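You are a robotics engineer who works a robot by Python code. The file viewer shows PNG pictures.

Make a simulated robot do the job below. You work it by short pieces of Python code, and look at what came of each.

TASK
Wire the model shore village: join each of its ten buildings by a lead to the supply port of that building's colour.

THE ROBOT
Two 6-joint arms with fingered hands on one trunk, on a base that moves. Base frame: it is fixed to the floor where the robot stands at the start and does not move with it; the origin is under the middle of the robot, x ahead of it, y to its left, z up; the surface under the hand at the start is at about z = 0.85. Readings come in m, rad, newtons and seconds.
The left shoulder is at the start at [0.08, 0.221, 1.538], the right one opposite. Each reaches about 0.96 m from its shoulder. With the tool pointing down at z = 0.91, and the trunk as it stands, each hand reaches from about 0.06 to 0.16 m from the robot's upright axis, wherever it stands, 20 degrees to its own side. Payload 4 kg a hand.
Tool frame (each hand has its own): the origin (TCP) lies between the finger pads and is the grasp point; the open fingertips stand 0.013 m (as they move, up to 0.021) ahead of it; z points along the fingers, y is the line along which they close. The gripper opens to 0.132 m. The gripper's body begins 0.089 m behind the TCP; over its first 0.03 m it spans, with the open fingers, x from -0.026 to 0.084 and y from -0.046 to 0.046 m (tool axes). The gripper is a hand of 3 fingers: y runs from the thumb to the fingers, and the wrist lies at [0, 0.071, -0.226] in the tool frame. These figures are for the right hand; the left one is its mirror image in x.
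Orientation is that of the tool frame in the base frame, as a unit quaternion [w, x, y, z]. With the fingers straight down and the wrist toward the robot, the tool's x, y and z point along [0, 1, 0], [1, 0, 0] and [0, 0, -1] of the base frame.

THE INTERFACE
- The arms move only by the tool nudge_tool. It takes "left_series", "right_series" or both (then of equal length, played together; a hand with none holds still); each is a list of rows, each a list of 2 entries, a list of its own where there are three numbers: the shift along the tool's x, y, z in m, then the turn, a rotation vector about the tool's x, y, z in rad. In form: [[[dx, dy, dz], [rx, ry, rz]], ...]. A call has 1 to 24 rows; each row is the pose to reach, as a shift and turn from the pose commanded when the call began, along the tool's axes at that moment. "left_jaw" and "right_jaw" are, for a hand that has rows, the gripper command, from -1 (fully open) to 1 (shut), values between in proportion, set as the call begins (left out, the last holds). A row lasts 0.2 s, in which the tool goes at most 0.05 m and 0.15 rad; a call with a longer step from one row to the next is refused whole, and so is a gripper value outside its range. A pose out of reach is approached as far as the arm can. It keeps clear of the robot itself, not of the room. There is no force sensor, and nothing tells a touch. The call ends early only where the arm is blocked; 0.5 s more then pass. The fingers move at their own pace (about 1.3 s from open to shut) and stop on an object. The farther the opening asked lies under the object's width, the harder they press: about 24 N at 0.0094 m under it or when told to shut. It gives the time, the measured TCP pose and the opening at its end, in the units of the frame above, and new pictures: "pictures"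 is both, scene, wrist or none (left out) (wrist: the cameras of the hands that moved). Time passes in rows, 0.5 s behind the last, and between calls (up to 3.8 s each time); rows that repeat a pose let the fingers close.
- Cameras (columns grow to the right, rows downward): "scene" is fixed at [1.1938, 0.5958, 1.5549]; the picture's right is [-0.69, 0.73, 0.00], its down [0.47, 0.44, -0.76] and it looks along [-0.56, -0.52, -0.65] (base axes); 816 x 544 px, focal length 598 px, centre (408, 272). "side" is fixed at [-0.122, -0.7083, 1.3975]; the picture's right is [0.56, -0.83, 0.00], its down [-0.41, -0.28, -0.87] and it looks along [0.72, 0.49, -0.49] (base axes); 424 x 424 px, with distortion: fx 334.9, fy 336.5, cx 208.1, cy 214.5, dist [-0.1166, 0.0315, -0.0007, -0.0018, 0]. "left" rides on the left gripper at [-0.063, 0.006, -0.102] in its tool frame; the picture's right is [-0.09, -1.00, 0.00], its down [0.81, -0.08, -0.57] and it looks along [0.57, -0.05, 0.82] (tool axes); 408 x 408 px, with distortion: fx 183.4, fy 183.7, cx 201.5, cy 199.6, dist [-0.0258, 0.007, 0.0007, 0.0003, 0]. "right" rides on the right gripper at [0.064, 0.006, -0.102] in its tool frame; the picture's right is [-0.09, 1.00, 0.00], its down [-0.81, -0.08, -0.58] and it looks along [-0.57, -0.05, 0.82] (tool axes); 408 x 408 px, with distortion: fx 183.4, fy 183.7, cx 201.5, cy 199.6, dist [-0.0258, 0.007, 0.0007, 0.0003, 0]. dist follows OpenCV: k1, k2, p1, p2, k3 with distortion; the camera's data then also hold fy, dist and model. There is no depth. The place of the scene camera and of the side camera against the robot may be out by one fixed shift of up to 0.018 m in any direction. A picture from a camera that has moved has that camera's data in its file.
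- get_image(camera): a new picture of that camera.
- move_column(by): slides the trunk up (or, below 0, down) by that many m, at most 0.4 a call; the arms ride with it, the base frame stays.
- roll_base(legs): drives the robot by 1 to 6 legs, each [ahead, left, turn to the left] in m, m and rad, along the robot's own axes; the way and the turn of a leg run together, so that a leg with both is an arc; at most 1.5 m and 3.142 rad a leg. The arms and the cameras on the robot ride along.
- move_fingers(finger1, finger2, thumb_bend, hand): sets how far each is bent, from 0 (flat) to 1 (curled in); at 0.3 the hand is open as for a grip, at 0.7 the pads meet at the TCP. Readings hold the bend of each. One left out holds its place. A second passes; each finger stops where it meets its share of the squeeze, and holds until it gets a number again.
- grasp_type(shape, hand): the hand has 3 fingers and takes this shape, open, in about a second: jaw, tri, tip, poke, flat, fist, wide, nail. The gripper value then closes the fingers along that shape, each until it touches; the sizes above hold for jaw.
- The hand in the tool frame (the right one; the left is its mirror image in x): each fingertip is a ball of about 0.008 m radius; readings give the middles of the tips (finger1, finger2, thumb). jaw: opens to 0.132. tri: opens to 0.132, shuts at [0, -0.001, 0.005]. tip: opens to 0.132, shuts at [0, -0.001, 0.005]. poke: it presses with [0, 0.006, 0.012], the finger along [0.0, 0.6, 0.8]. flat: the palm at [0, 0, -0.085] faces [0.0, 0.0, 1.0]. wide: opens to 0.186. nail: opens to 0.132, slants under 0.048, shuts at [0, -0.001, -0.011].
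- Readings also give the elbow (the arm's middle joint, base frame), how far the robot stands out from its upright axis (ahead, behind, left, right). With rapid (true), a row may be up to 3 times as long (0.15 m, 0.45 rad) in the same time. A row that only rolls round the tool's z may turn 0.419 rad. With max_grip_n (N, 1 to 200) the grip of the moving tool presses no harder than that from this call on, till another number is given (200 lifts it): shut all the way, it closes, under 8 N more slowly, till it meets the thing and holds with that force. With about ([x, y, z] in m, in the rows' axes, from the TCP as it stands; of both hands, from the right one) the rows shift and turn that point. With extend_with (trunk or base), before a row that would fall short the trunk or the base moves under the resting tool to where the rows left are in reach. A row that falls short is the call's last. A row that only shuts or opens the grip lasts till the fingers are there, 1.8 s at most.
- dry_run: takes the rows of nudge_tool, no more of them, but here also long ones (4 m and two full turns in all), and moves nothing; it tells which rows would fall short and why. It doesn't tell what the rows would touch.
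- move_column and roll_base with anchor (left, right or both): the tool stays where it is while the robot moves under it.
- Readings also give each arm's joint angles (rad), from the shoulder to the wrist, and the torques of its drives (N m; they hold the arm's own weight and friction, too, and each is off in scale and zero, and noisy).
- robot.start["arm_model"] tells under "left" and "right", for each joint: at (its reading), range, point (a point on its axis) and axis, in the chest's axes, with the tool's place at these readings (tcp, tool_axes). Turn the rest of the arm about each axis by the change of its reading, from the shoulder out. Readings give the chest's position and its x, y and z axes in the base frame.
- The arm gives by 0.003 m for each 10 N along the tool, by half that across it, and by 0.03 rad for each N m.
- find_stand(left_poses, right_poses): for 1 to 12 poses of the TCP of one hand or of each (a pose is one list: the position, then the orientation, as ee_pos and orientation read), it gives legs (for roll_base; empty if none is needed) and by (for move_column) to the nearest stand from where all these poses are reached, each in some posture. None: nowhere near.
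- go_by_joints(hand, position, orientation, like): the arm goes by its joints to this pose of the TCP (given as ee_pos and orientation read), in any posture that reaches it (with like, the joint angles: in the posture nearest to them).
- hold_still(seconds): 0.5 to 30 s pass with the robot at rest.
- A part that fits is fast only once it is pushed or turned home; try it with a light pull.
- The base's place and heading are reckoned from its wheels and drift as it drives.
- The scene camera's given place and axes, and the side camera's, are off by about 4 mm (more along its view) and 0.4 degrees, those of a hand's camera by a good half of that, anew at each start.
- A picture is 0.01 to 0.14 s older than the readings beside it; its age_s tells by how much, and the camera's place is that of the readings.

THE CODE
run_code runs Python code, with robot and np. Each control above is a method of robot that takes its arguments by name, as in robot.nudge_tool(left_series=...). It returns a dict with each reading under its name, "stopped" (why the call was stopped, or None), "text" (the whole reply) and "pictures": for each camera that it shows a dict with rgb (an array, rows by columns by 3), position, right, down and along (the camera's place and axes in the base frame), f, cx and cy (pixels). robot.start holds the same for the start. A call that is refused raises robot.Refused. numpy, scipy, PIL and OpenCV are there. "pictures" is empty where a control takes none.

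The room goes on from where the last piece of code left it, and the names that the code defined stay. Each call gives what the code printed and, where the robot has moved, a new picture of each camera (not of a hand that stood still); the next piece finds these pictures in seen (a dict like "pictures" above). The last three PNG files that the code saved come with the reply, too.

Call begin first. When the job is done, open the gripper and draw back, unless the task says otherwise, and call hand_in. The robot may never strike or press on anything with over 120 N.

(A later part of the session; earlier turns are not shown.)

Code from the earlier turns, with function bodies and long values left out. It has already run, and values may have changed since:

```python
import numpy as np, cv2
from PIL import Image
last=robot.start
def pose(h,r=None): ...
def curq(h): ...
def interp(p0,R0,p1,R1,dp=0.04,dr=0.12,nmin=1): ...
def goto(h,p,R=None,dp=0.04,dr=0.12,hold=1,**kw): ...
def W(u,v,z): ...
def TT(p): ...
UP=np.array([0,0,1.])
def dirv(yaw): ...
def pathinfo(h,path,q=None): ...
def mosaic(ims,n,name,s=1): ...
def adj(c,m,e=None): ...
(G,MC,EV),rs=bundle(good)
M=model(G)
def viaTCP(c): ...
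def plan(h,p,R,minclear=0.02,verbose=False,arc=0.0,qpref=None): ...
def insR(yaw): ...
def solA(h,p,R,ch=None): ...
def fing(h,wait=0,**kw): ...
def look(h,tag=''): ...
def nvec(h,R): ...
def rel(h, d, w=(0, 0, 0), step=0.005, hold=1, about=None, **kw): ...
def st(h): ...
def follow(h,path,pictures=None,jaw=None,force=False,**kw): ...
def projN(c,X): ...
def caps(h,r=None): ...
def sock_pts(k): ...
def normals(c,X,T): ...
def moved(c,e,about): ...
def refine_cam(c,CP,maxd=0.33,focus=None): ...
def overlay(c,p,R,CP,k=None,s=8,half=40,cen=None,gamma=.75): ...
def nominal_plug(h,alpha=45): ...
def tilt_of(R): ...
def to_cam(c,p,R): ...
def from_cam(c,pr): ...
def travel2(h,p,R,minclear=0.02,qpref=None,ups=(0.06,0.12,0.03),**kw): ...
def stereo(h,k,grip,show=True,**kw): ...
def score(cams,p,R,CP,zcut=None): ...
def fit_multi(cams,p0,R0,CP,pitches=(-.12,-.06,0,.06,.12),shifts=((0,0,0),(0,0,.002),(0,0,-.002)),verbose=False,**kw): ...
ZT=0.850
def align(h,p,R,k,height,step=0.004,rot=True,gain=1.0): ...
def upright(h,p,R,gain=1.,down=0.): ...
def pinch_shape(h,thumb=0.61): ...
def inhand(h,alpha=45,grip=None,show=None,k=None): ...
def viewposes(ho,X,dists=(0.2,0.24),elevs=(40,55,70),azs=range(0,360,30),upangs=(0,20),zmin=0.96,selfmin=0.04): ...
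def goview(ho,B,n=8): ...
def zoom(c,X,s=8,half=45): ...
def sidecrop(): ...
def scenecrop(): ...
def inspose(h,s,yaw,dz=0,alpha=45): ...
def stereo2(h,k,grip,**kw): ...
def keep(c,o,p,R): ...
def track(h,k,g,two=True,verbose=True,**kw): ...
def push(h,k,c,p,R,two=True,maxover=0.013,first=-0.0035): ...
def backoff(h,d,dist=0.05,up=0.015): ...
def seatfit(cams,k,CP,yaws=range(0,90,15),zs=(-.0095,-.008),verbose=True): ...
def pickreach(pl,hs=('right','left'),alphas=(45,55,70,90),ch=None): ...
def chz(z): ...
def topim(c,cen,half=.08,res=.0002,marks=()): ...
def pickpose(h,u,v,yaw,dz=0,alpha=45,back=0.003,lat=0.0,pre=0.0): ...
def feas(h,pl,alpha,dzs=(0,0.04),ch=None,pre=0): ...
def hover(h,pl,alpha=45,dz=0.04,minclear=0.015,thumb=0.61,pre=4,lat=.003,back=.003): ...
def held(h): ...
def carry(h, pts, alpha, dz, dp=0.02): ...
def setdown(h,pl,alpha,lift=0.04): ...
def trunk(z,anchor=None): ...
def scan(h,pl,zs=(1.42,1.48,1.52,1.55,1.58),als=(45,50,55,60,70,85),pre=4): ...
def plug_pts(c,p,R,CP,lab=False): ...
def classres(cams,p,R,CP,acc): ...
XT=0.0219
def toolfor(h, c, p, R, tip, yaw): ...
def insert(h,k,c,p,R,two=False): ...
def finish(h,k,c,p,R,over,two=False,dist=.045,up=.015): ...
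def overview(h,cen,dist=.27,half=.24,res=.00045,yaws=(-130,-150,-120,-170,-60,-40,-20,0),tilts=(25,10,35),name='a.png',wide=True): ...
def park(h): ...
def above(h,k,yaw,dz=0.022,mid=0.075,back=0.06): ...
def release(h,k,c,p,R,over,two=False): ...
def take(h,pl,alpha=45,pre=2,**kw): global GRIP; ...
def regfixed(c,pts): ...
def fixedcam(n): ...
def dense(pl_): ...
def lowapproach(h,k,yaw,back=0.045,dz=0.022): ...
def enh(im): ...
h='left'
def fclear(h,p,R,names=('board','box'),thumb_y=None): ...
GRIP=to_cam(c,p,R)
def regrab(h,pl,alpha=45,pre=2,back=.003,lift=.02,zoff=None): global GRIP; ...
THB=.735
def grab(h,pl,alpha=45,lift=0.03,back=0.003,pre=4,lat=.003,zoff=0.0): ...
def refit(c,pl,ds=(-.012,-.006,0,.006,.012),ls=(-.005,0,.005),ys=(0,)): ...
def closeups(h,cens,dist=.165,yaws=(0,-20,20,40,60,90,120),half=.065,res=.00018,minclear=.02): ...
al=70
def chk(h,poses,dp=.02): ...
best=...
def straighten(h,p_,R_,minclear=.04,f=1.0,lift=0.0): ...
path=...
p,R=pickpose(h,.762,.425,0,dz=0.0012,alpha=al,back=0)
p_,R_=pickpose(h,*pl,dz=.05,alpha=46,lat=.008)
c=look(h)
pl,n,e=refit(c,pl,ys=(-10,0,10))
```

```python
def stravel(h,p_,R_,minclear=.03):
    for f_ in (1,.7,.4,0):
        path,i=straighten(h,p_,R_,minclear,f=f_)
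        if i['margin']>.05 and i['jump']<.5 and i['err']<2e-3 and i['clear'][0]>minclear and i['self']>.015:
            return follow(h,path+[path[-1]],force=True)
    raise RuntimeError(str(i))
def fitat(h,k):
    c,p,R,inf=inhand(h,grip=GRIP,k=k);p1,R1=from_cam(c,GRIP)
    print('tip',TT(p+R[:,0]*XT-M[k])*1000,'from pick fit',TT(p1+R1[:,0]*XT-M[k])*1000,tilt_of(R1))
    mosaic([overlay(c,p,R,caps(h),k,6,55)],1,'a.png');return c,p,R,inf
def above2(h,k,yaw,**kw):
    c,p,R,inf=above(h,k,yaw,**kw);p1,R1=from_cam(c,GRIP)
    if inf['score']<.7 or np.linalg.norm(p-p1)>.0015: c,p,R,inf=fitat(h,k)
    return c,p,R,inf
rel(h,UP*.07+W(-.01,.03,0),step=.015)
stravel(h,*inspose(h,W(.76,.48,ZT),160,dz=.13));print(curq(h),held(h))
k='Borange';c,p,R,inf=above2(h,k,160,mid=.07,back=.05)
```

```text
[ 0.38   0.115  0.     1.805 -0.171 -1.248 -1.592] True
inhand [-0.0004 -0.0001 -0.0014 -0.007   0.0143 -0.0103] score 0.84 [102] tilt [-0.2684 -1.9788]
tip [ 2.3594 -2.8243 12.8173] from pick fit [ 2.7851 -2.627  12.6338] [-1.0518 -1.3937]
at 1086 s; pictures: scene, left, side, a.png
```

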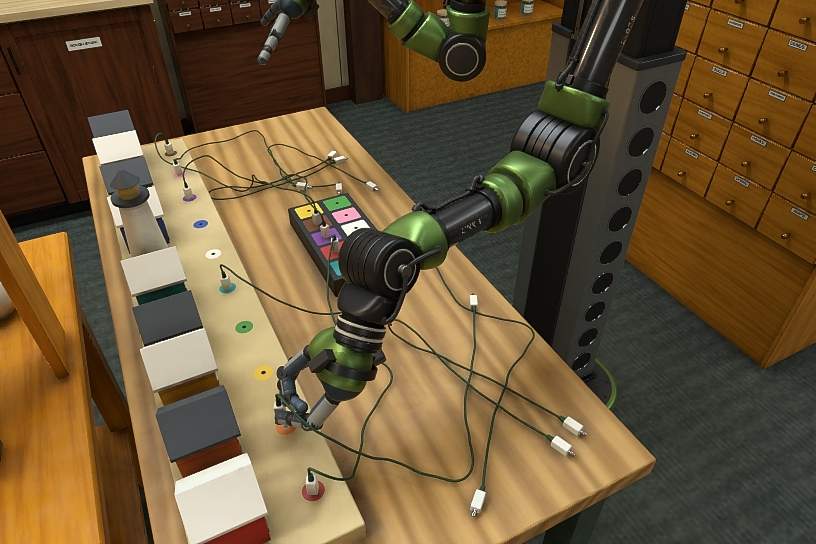

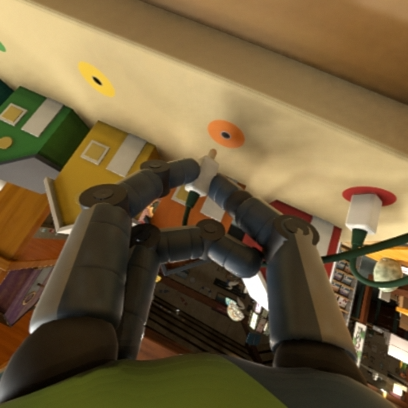

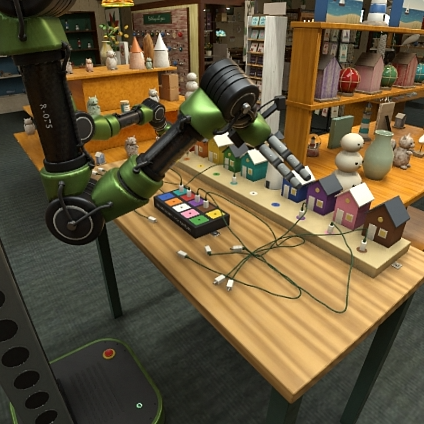

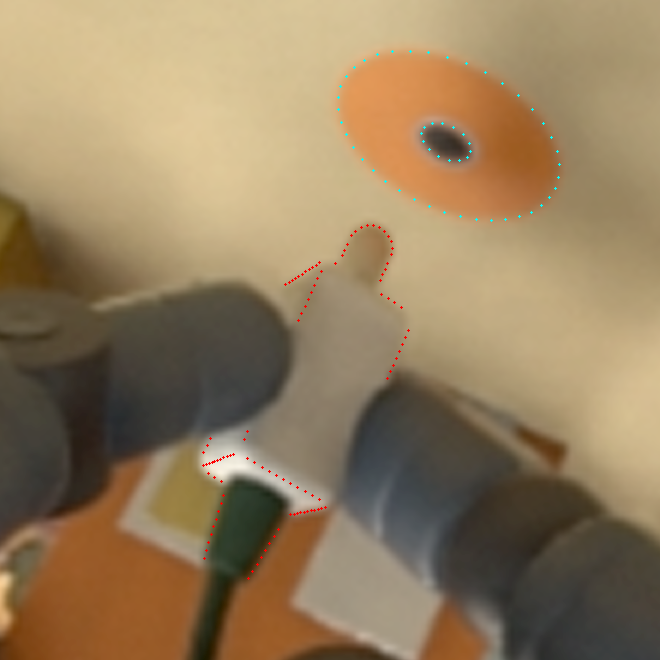

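```python
ok,c,o,p,R,over=insert(h,k,c,p,R)
if ok: d=finish(h,k,c,p,R,over)
```

```text
tip [ 0.26 -0.22  5.77] tilt [0.6 0.1] dx [ 0.   0.  -0.  -0.1  0.4 -0.1] rms 0.21 tq [16.04  6.78 -0.23  0.79]
tip [-0.22  0.09  1.51] tilt [-0.   0.1] dx [-0.  -0.   0.  -0.2 -0.6  0.2] rms 0.28 tq [16.11  7.44 -0.14  0.73]
tip [ 0.22 -0.11 -1.54] tilt [1.2 0. ] dx [-0.3  0.1 -0.   1.   1.2 -0.4] rms 0.20 tq [15.42  5.74 -0.12  0.49]
tip [ 0.7  -0.17 -2.67] tilt [0.8 0.9] dx [-0.3  0.1 -0.2  0.5 -0.8 -0.6] rms 0.30 tq [14.2   4.96 -0.19  0.24]
tip [ 1.11 -0.21 -4.12] tilt [1.2 0.8] dx [-0.4  0.3 -0.2  0.8  0.3 -0.1] rms 0.27 tq [12.78  3.66 -0.31 -0.06]
tip [ 1.   -0.08 -4.86] tilt [0.7 1.5] dx [-0.3  0.1 -0.1 -0.2 -0.8 -0.4] rms 0.25 tq [11.72  3.   -0.3  -0.28]
tip [ 0.37 -0.19 -8.82] tilt [-0.1  0.3] dx [-0.2  0.4  0.  -0.1 -0.1  1.4] rms 0.17 tq [12.2   3.69 -0.38 -0.01]
seated 6.7
Borange tip [ 0.29 -0.07 -8.98] tilt [-0.5  0.9] score 0.78 [-9.0, -8.9, -8.9, -8.9]
[0.8516 0.4738 0.9056] f1 [0.8454 0.4488 0.9019] [-0.012   0.0225  0.0049] [-1.3  16.79  6.89 -0.02  0.8   0.26]
Borange tip [ 0.34 -0.36 -8.8 ] tilt [ 0.5 -0.4] score 0.80 [-8.8, -8.8, -8.8, -8.8]
at 1096 s; pictures: scene, left, side, a.png, b.png
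```

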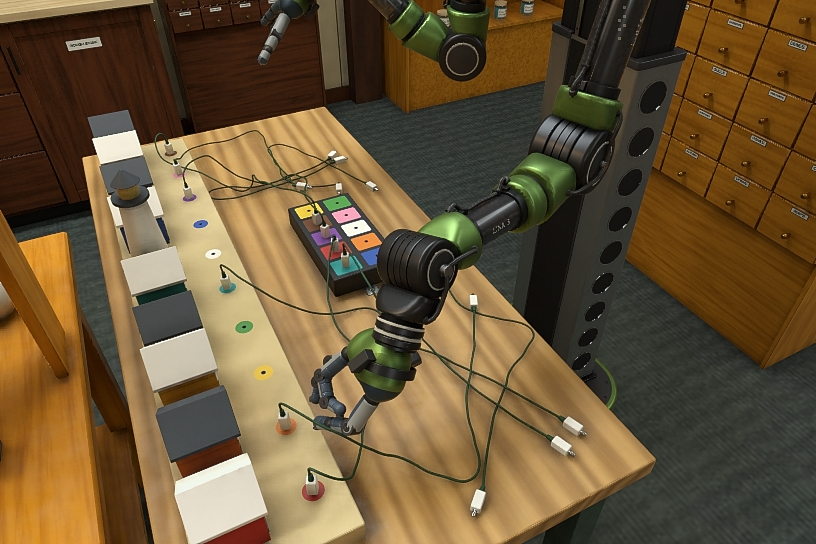

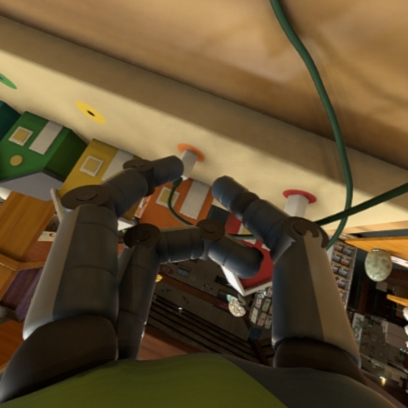

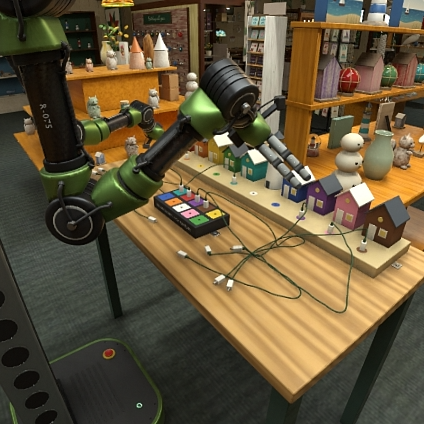

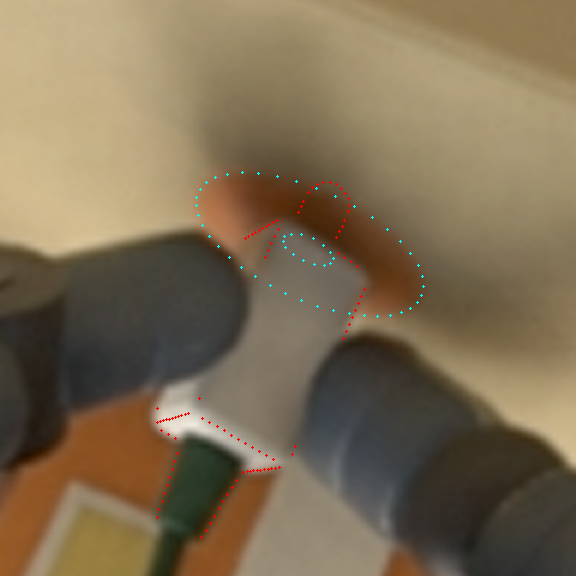

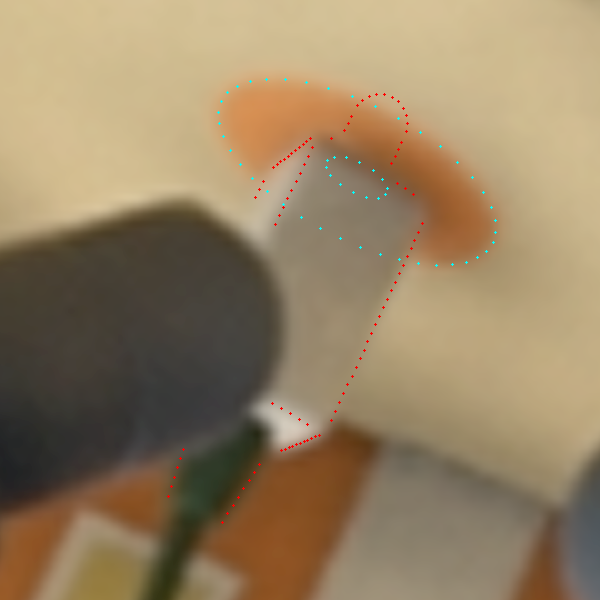

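```python
n=nvec(h,pose(h)[1]);n[2]=0
rel(h,-d*.045-UP*.015,step=.01,hold=0);rel(h,-UP*.0025+n*.002,step=.003);st(h)
fing(h,finger1=.66,thumb_bend=.68);fing(h,finger1=.78,thumb_bend=THB,wait=.5);print(last[h+'_fingertips'],last[h+'_grip_width'],held(h))
def meas(h,k,y):
    CP=caps(h);c=refine_cam(look(h),CP,focus=k)[0];p,R,s=seatfit([c],k,CP,yaws=(y-8,y+8),zs=(-.0096,-.0085));print('  tq',np.array(last[h+'_joint torques'])[[1,3,4,5]]);return c,p,R
c,p,R=meas(h,k,160)
for i in range(3): rel(h,-UP*.0025,step=.0025);c,p,R=meas(h,k,160)
rel(h,UP*.0075,step=.0025);c,p,R=meas(h,k,160)
mosaic([overlay(c,p,R,caps(h),k,10,30,cen=p)],1,'a.png')
```

```text
[0.854  0.4754 0.9071] f1 [0.8479 0.4508 0.9027] [-0.0123  0.0219  0.0053] [-1.92 16.21  6.98 -0.19  0.76  0.36]
[[-0.0128, 0.0175, 0.0051], [0.0126, -0.0208, -0.0439], [-0.0002, -0.004, 0.0028]] 0.009 True
Borange tip [ 0.58 -1.7  -7.32] tilt [ 4.1 -3.4] score 0.32 [-7.3, -9.4, -8.2, -10.9]
  tq [19.31  9.35  0.6   1.47]
Borange tip [ 0.33 -1.3  -7.88] tilt [ 2.5 -1.1] score 0.34 [-7.9, -9.6, -11.3, -9.4]
  tq [18.16  7.92  0.62  1.22]
Borange tip [ -0.99  -1.97 -11.34] tilt [-5.  -2.3] score 0.35 [-11.3, -9.4, -9.3, -11.1]
  tq [16.17  6.43  0.62  0.79]
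Borange tip [ 0.51 -1.4  -7.45] tilt [ 4.7 -1.5] score 0.40 [-7.4, -8.0, -11.2, -10.7]
  tq [14.45  5.09  0.61  0.46]
Borange tip [ 0.38 -0.42 -7.61] tilt [ 3.2 -0.3] score 0.31 [-7.6, -11.4, -8.0, -10.6]
  tq [19.17  9.71  0.78  1.39]
at 1103 s; pictures: scene, left, side, a.png
```

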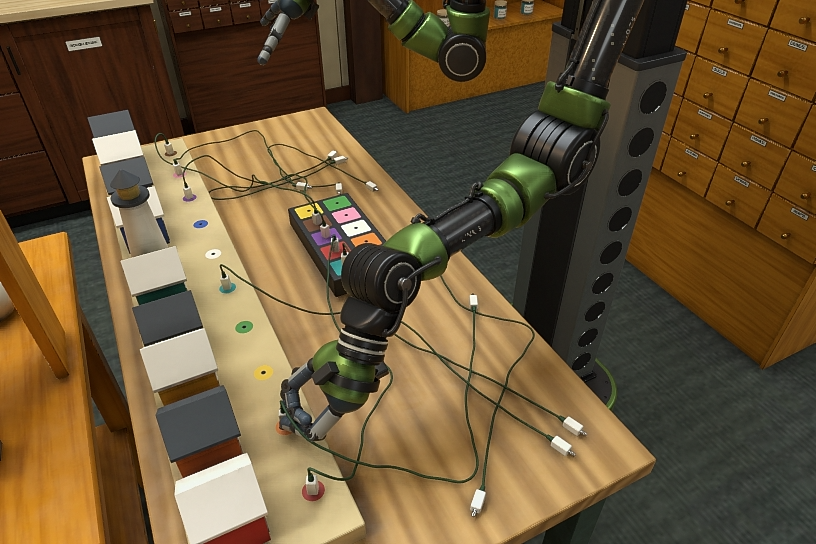

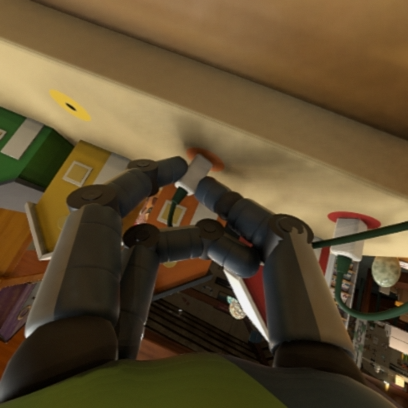

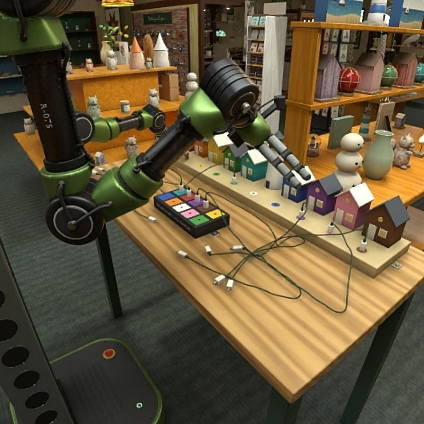

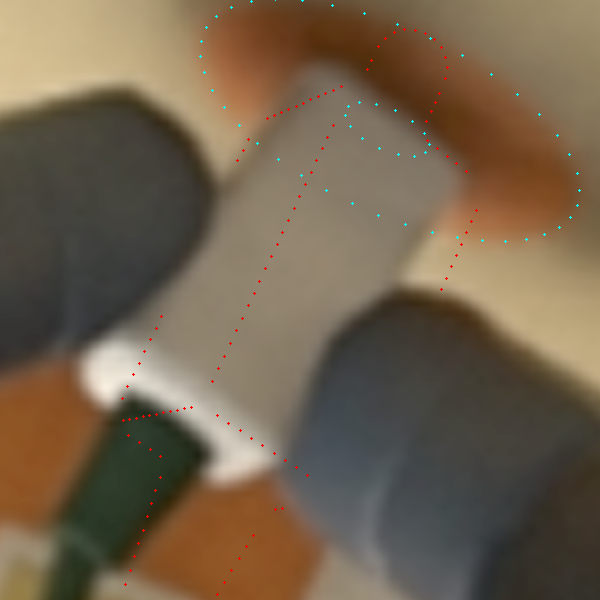

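```python
rel(h,-UP*.005,step=.0025);fing(h,finger1=0.62,thumb_bend=0.665);st(h)
backoff(h,d,.045,.012)
CP=caps(h);c=refine_cam(look(h),CP,focus=k)[0];p,R,s=seatfit([c],k,CP,yaws=range(120,210,15))
mosaic([overlay(c,p,R,CP,k,10,30,cen=p)],1,'b.png')
```

```text
[0.8528 0.4751 0.9026] f1 [0.8468 0.4518 0.899 ] [-0.0115  0.021   0.0046] [-1.85 16.06  7.34 -0.03  0.55  0.25]
Borange tip [ 2.18 -0.64 -8.14] tilt [4.8 0.9] score 0.81 [-8.1, -8.5, -8.0, -8.8]
at 1108 s; pictures: scene, left, side, b.png
```

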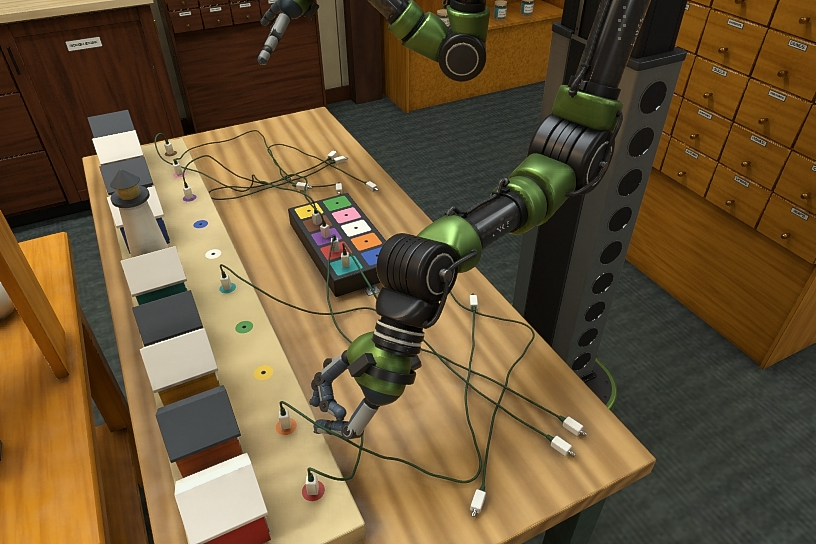

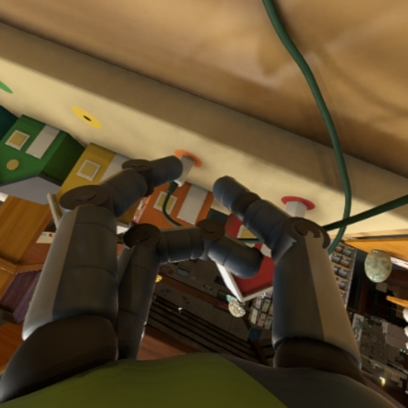

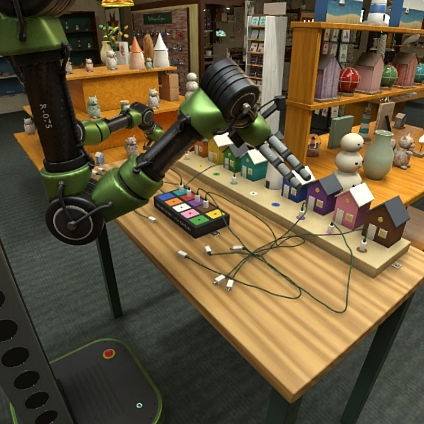

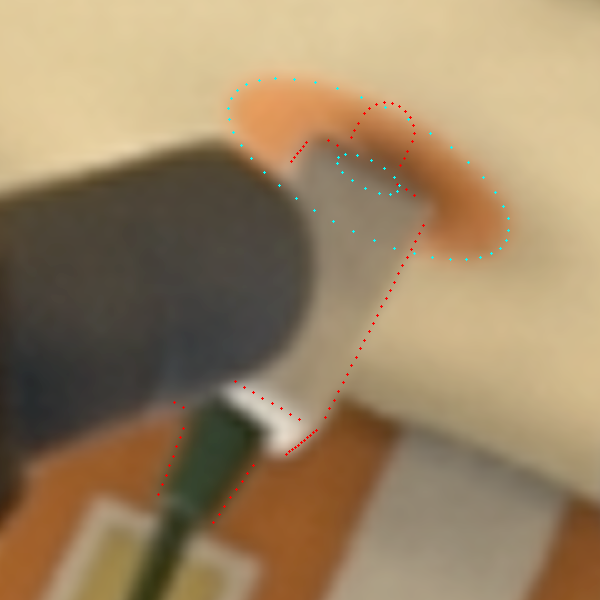

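```python
GRIPS={'left':GRIP}
def virt(h,k):
    c=refine_cam(look(h),caps(h),focus=k)[0];p,R=from_cam(c,GRIPS[h]);print('virtual tip',(TT(p+R[:,0]*XT-M[k])*1000).round(1),tilt_of(R).round(1),'tq',np.array(last[h+'_joint torques'])[[1,3,4,5]]);return c,p,R
fing(h,finger1=.64,thumb_bend=.645)
p_,R_=inspose(h,M[k]+dirv(160)*.02,160,dz=.018);goto(h,p_,R_,dp=.008)
c,p,R=virt(h,k);align(h,p,R,k,.0095,rot=False);c,p,R=virt(h,k)
fing(h,finger1=.70,thumb_bend=.705);print(last[h+'_fingertips'],last[h+'_grip_width'])
c,p,R=virt(h,k);Image.fromarray(overlay(c,M[k]+UP*(XT-.0093),insR(160),caps(h),k,8,45)).save('a.png')
```

```text
virtual tip [-15.1   4.6   8.2] [-0.6 -1.1] tq [16.04  7.03 -0.01  0.77]
virtual tip [ 0.2 -0.1 10.1] [-0.5 -1.1] tq [16.5   6.98 -0.13  0.72]
[[-0.0118, 0.007, 0.0053], [0.0117, -0.0219, -0.0435], [0.0003, -0.0102, 0.0051]] 0.0049
virtual tip [-0.1 -0.4 10.3] [-0.5 -1.2] tq [16.34  6.68 -0.25  0.71]
at 1113 s; pictures: scene, left, side, a.png
```

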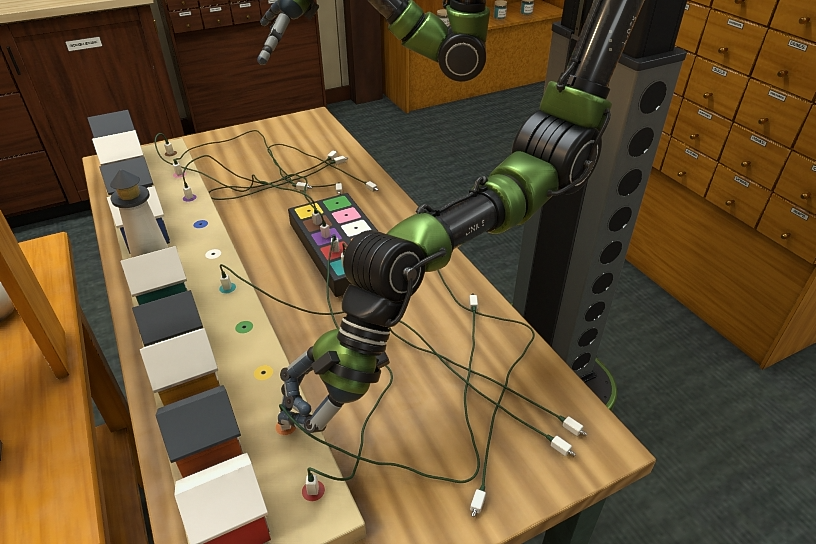

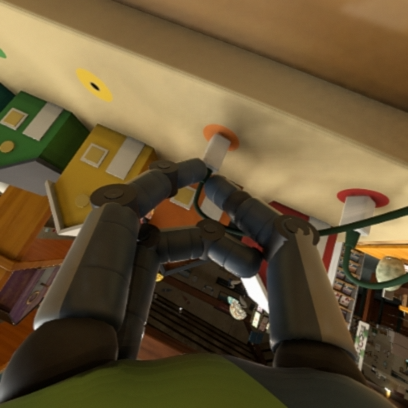

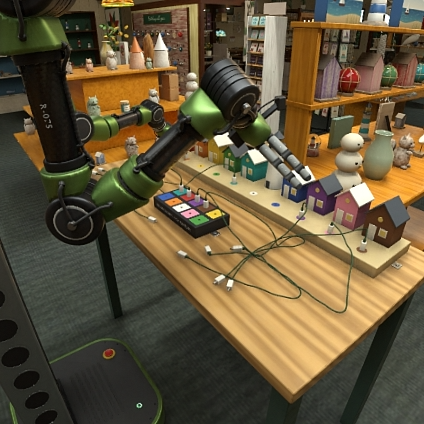

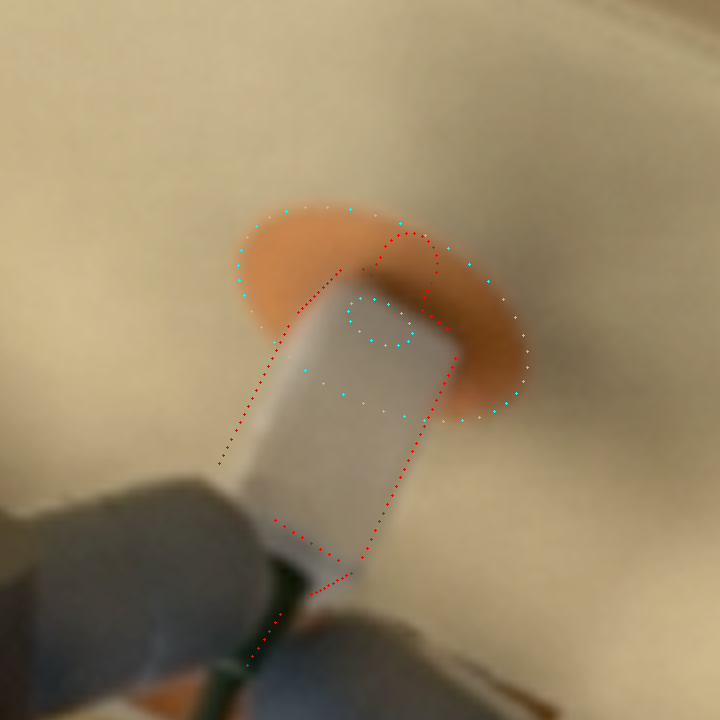

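```python
c,p,R=virt(h,k);tp,tR=pose(h);T=np.array(last[h+'_fingertips']);mid=(T[0]+T[2])/2
p0,R0=from_cam(viaTCP(c) if False else c,GRIPS[h]);tpc=c['position']-(adj(viaTCP(c),MC[h])['position']-tp)
print('pad mid rel socket',(TT(tpc+tR@mid-M[k])*1000).round(1))
e=M[k]-(tpc+tR@mid);e[2]=0;rel(h,e,step=.003)
for i in range(5):
    rel(h,-UP*.0025,step=.0025);c,p,R=virt(h,k);print(last[h+'_fingertips'][0],last[h+'_fingertips'][2])
    if last[h+'_joint torques'][3]<2.2: break
Image.fromarray(overlay(c,M[k]+UP*(XT-.0093),insR(160),caps(h),k,8,45)).save('a.png')
```

```text
virtual tip [-0.1 -0.4 10.3] [-0.5 -1.2] tq [16.34  6.68 -0.25  0.71]
pad mid rel socket [-2.4  3.2 33.4]
virtual tip [ 3.2 -4.2  8.4] [-0.5 -1.2] tq [15.1   6.15 -0.22  0.25]
[-0.0113, 0.0077, 0.0055] [0.0003, -0.0102, 0.0051]
virtual tip [ 3.1 -2.5  6.7] [-0.4 -1.1] tq [13.7   5.59  0.23  0.26]
[-0.0119, 0.0117, 0.0053] [0.0007, -0.0057, 0.0042]
virtual tip [ 3.3 -4.2  6.9] [-0.3 -1.2] tq [12.33  3.78 -0.54 -0.28]
[-0.0131, 0.007, 0.0049] [0.0002, -0.0117, 0.0041]
virtual tip [ 3.3 -1.   4.2] [-0.2 -1.1] tq [10.84  3.53  0.33 -0.21]
[-0.0127, 0.0117, 0.0047] [0.0007, -0.0063, 0.0038]
virtual tip [ 3.6 -3.4  4.9] [-0.1 -1.1] tq [ 8.53  1.07 -0.61 -0.88]
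[-0.0115, 0.0072, 0.005] [-0.0002, -0.0097, 0.004]
at 1119 s; pictures: scene, left, side, a.png
```

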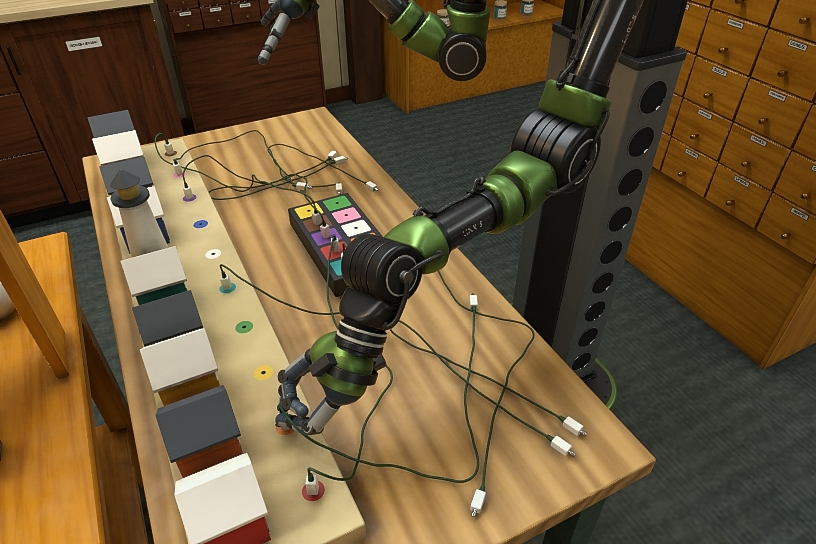

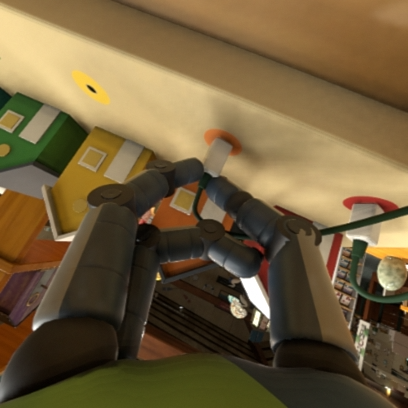

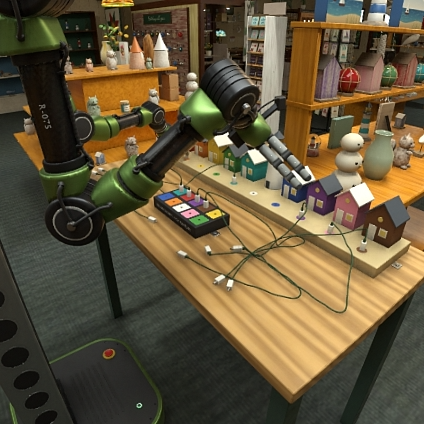

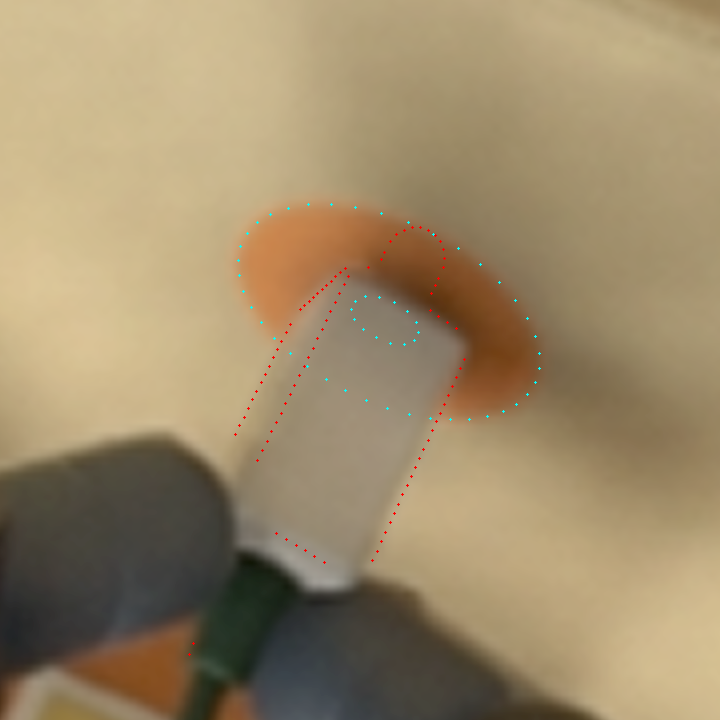

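```python
rel(h,UP*.012,step=.004);fing(h,finger1=.56,thumb_bend=.56)
rel(h,d*.04,step=.01)
def survey(h,k,yaws=(145,180),back=.04,dz=.02,yrange=range(0,90,15)):
    cams=[];CPs=[]
    for y in yaws:
        p_,R_=inspose(h,M[k]+dirv(y)*back,y,dz=dz);goto(h,p_,R_,dp=.012,hold=2)
        CP=caps(h);c=refine_cam(look(h),CP,focus=k)[0];p,R,s=seatfit([c],k,CP,yaws=yrange);cams.append(overlay(c,p,R,CP,k,10,30,cen=p))
    mosaic(cams,len(cams),'b.png')
survey(h,k,yaws=(160,185),yrange=range(120,210,15))
```

```text
Borange tip [ 0.09 -0.38 -9.16] tilt [ 0.8 -0. ] score 0.76 [-9.2, -9.2, -9.3, -9.3]
Borange tip [ 1.3   0.3  -8.17] tilt [6.2 2.6] score 0.78 [-8.2, -9.4, -8.2, -8.2]
at 1126 s; pictures: scene, left, side, b.png
```

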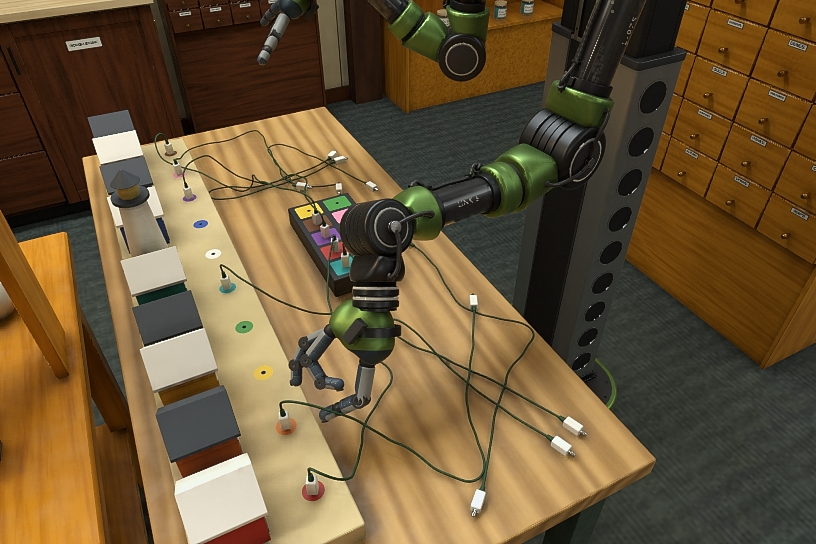

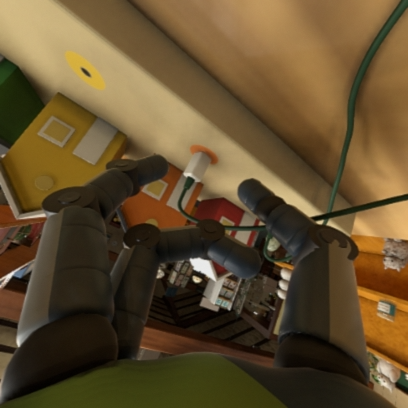

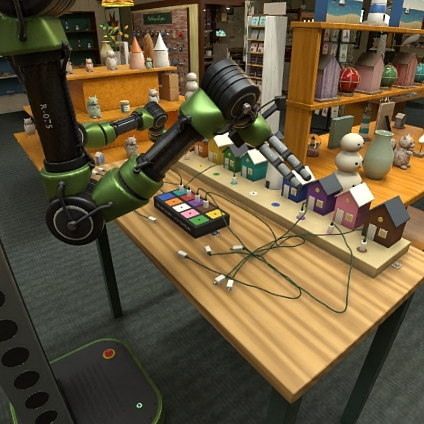

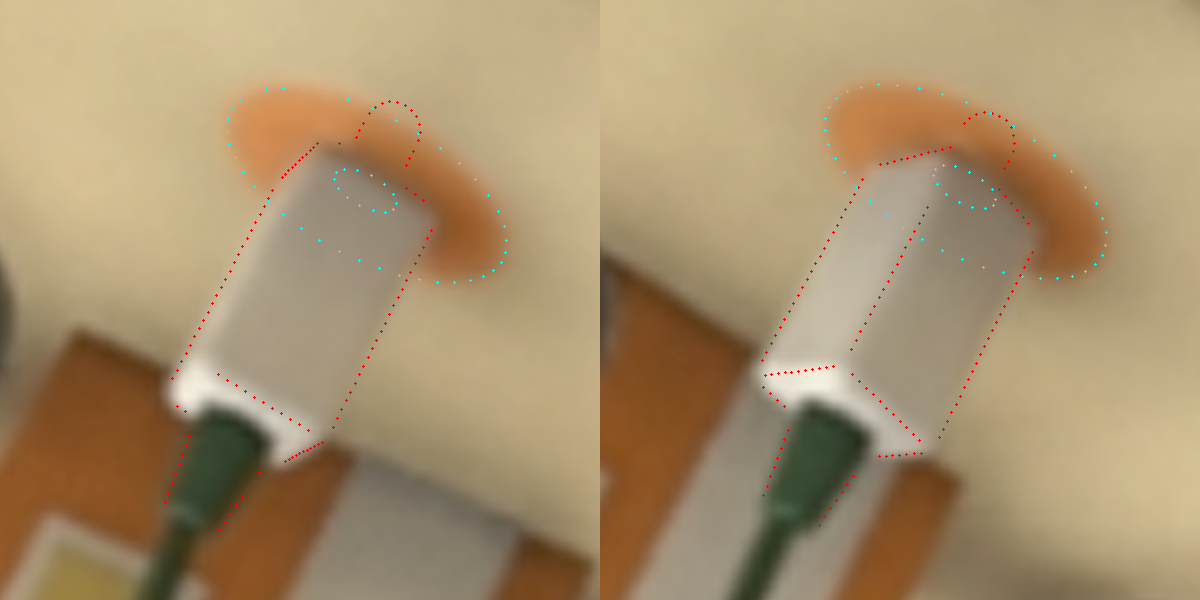

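```python
fing(h,finger1=.64,thumb_bend=.66)
rel(h,W(-.035,-.035,.005),step=.012);rel(h,UP*.1+W(-.02,-.02,0),step=.025);trunk(1.55)
c,f=overview(h,(.60,.48),dist=.28,half=.25,res=.00045,yaws=(-130,-150,-120,-170,-100))
```

```text
[[   0.483     0.3469 -117.8349]
 [   0.4917    0.6271  109.8206]
 [   0.5264    0.6454  109.6918]
 [   0.6698    0.6637   41.0665]]
at 1136 s; pictures: scene, right, left, side, a.png
```

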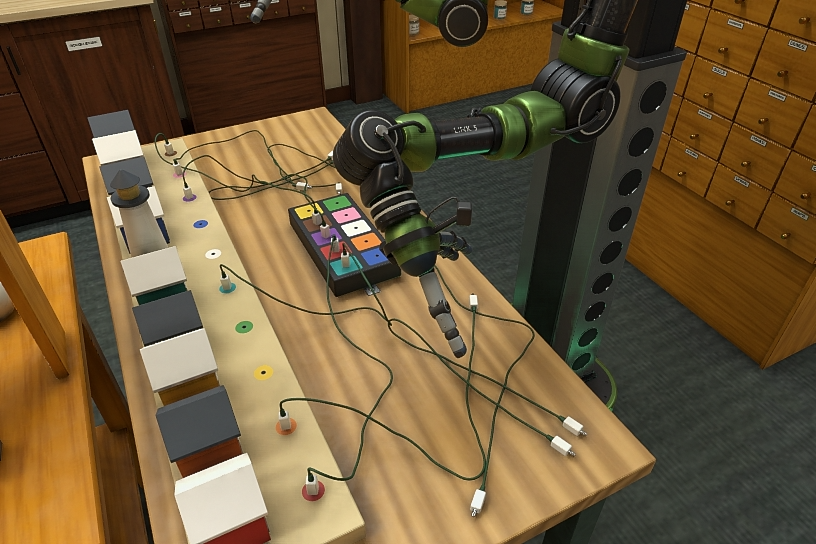

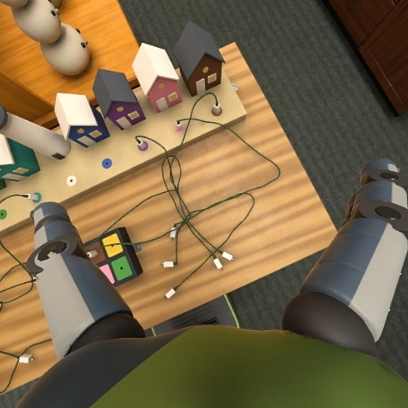

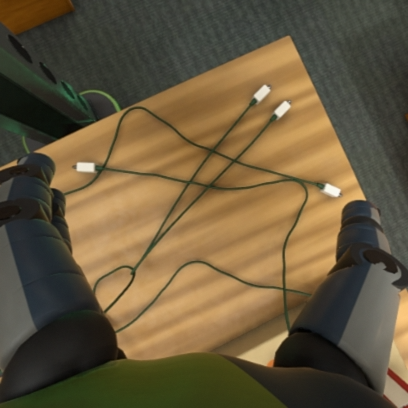

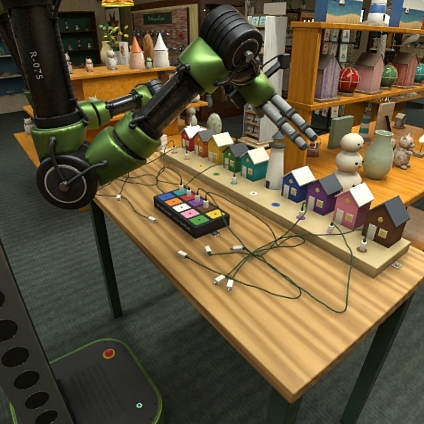

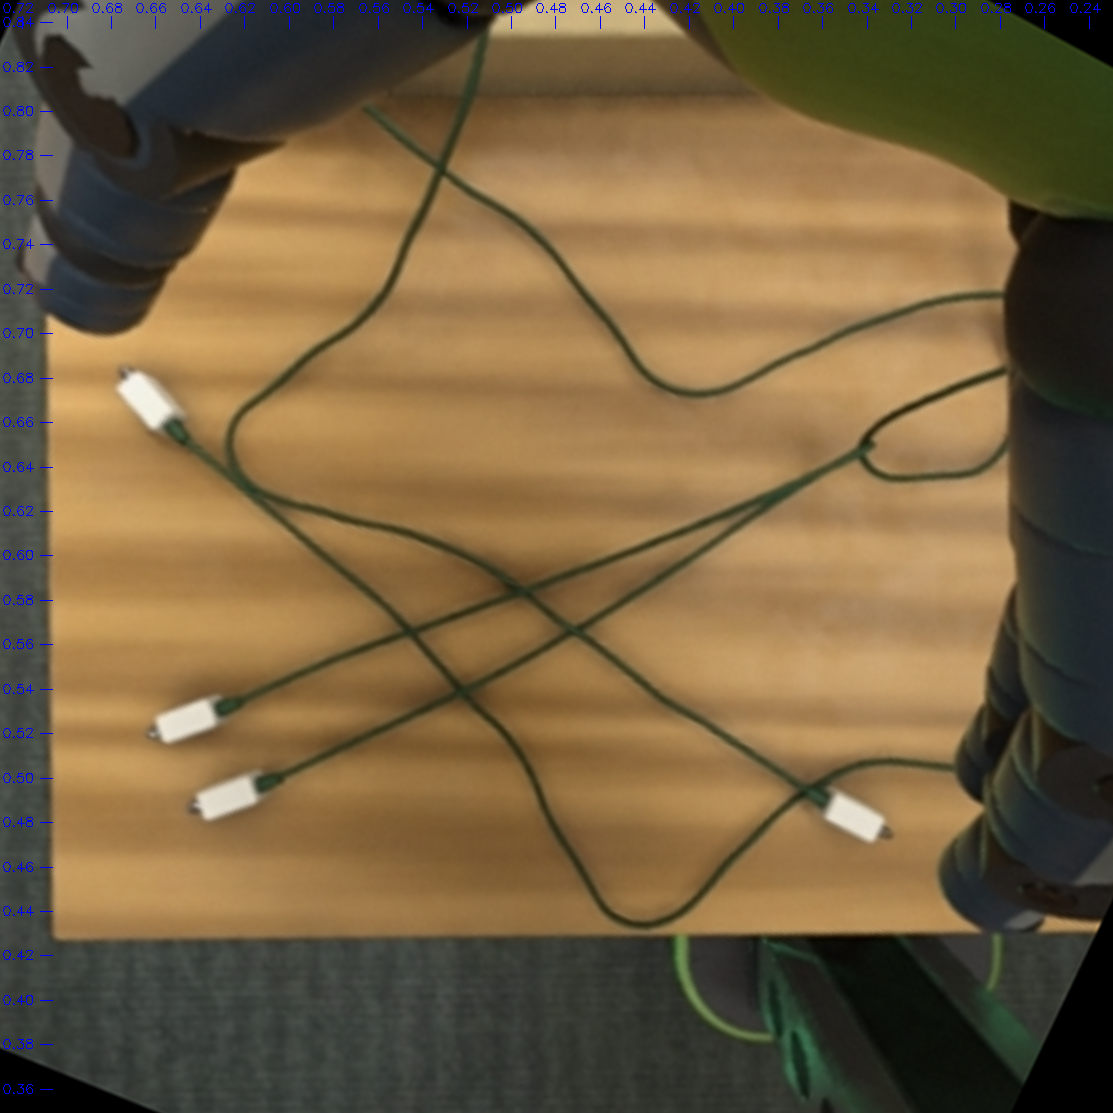

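```python
pl=(.5264,.6454,109.7);pinch_shape(h,.61)
p_,R_=pickpose(h,*pl,dz=.10,alpha=46);travel2(h,p_,R_,minclear=.05,qpref=solA(h,p_,R_))
take(h,pl,alpha=45);print(curq(h))
```

```text
hover fit [  0.5279   0.6459 109.8634] 30 0.12
near fit [  0.5271   0.6472 109.8647] 34 0.17
last move [ 4.3 -0.6 -2.8] cam-tcp [-1. -0.  0.]
grip [-0.0119, 0.0097, 0.0038] [-0.0002, -0.0114, 0.007] 0.0096
inhand [-0.0019  0.0005 -0.0014 -0.0389 -0.0592 -0.0811] score 0.76 [91] tilt [-18.8488  53.9743]
[ 0.375 -0.042  0.     1.29  -1.384 -0.841 -2.189]
at 1153 s; pictures: scene, left, side, c.png
```

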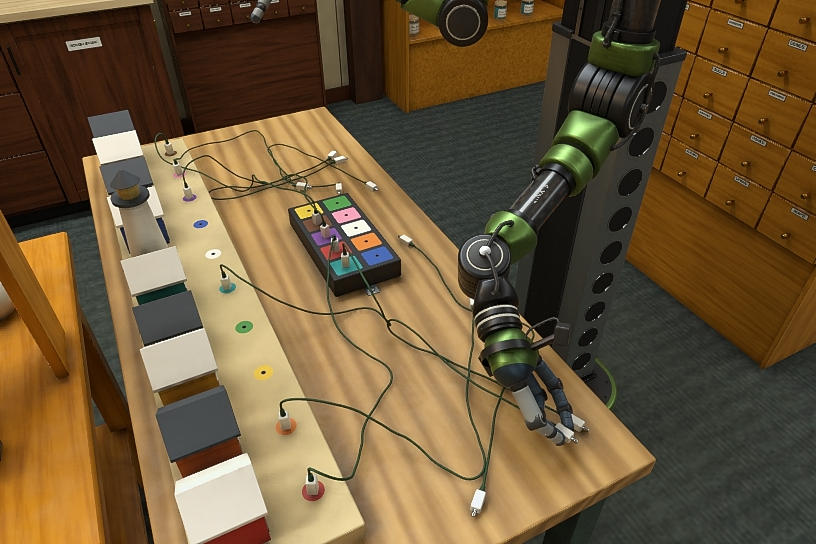

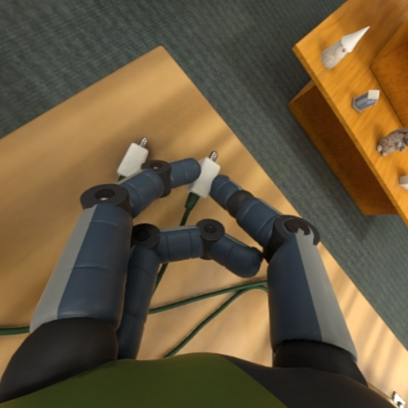

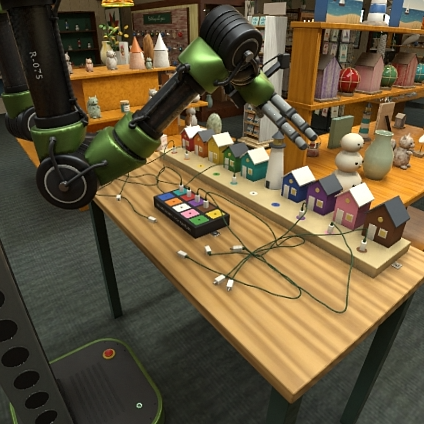

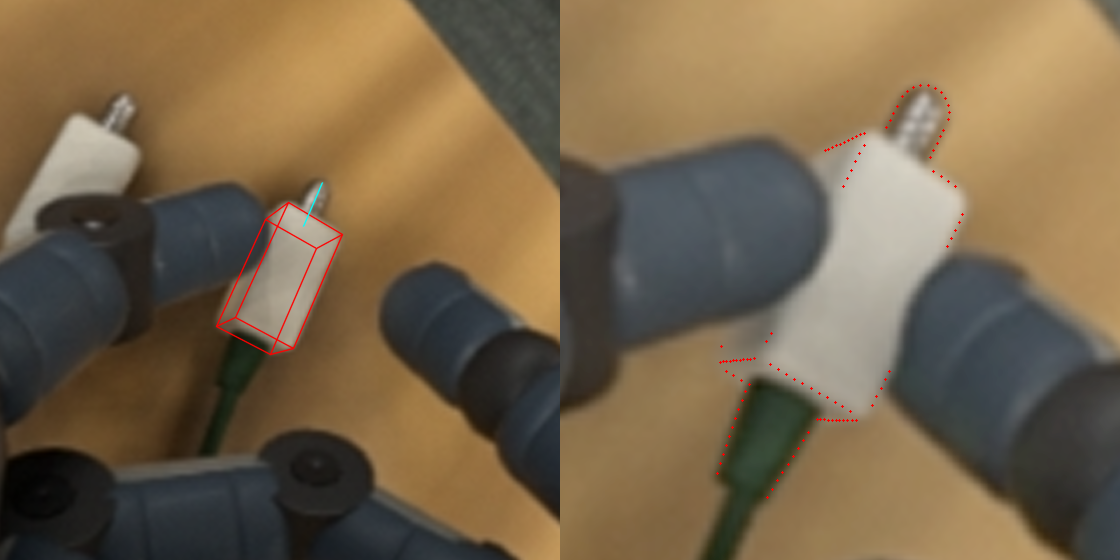

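```python
carry(h,[(.57,.56,112,.16)],45,.1)
stravel(h,*inspose(h,W(.72,.42,ZT),170,dz=.21));print(curq(h),held(h))
p_,R_=inspose(h,W(.77,.38,ZT),170,dz=.15);goto(h,p_,R_,dp=.025);trunk(1.47,h)
k='Byellow';c,p,R,inf=above2(h,k,170,mid=.07,back=.05)
```

```text
[ 0.206 -0.033  0.     2.002 -0.375 -1.389 -1.29 ] True
inhand [ 0.0002 -0.002  -0.0033 -0.1122  0.1672 -0.0361] score 0.43 [53] tilt [ 8.0343 -6.5894]
tip [10.4009 -3.4851  9.4328] from pick fit [ 3.7318 -3.3849 13.1389] [-3.6057 -0.9142]
inhand [0.0001 0.0001 0.0004 0.0162 0.0106 0.0055] score 0.78 [95] tilt [-3.1409 -1.3234]
tip [ 3.7429 -3.4634 13.1104] from pick fit [ 3.9193 -3.2187 13.134 ] [-3.6399 -0.8506]
at 1168 s; pictures: scene, right, left, side, a.png
```

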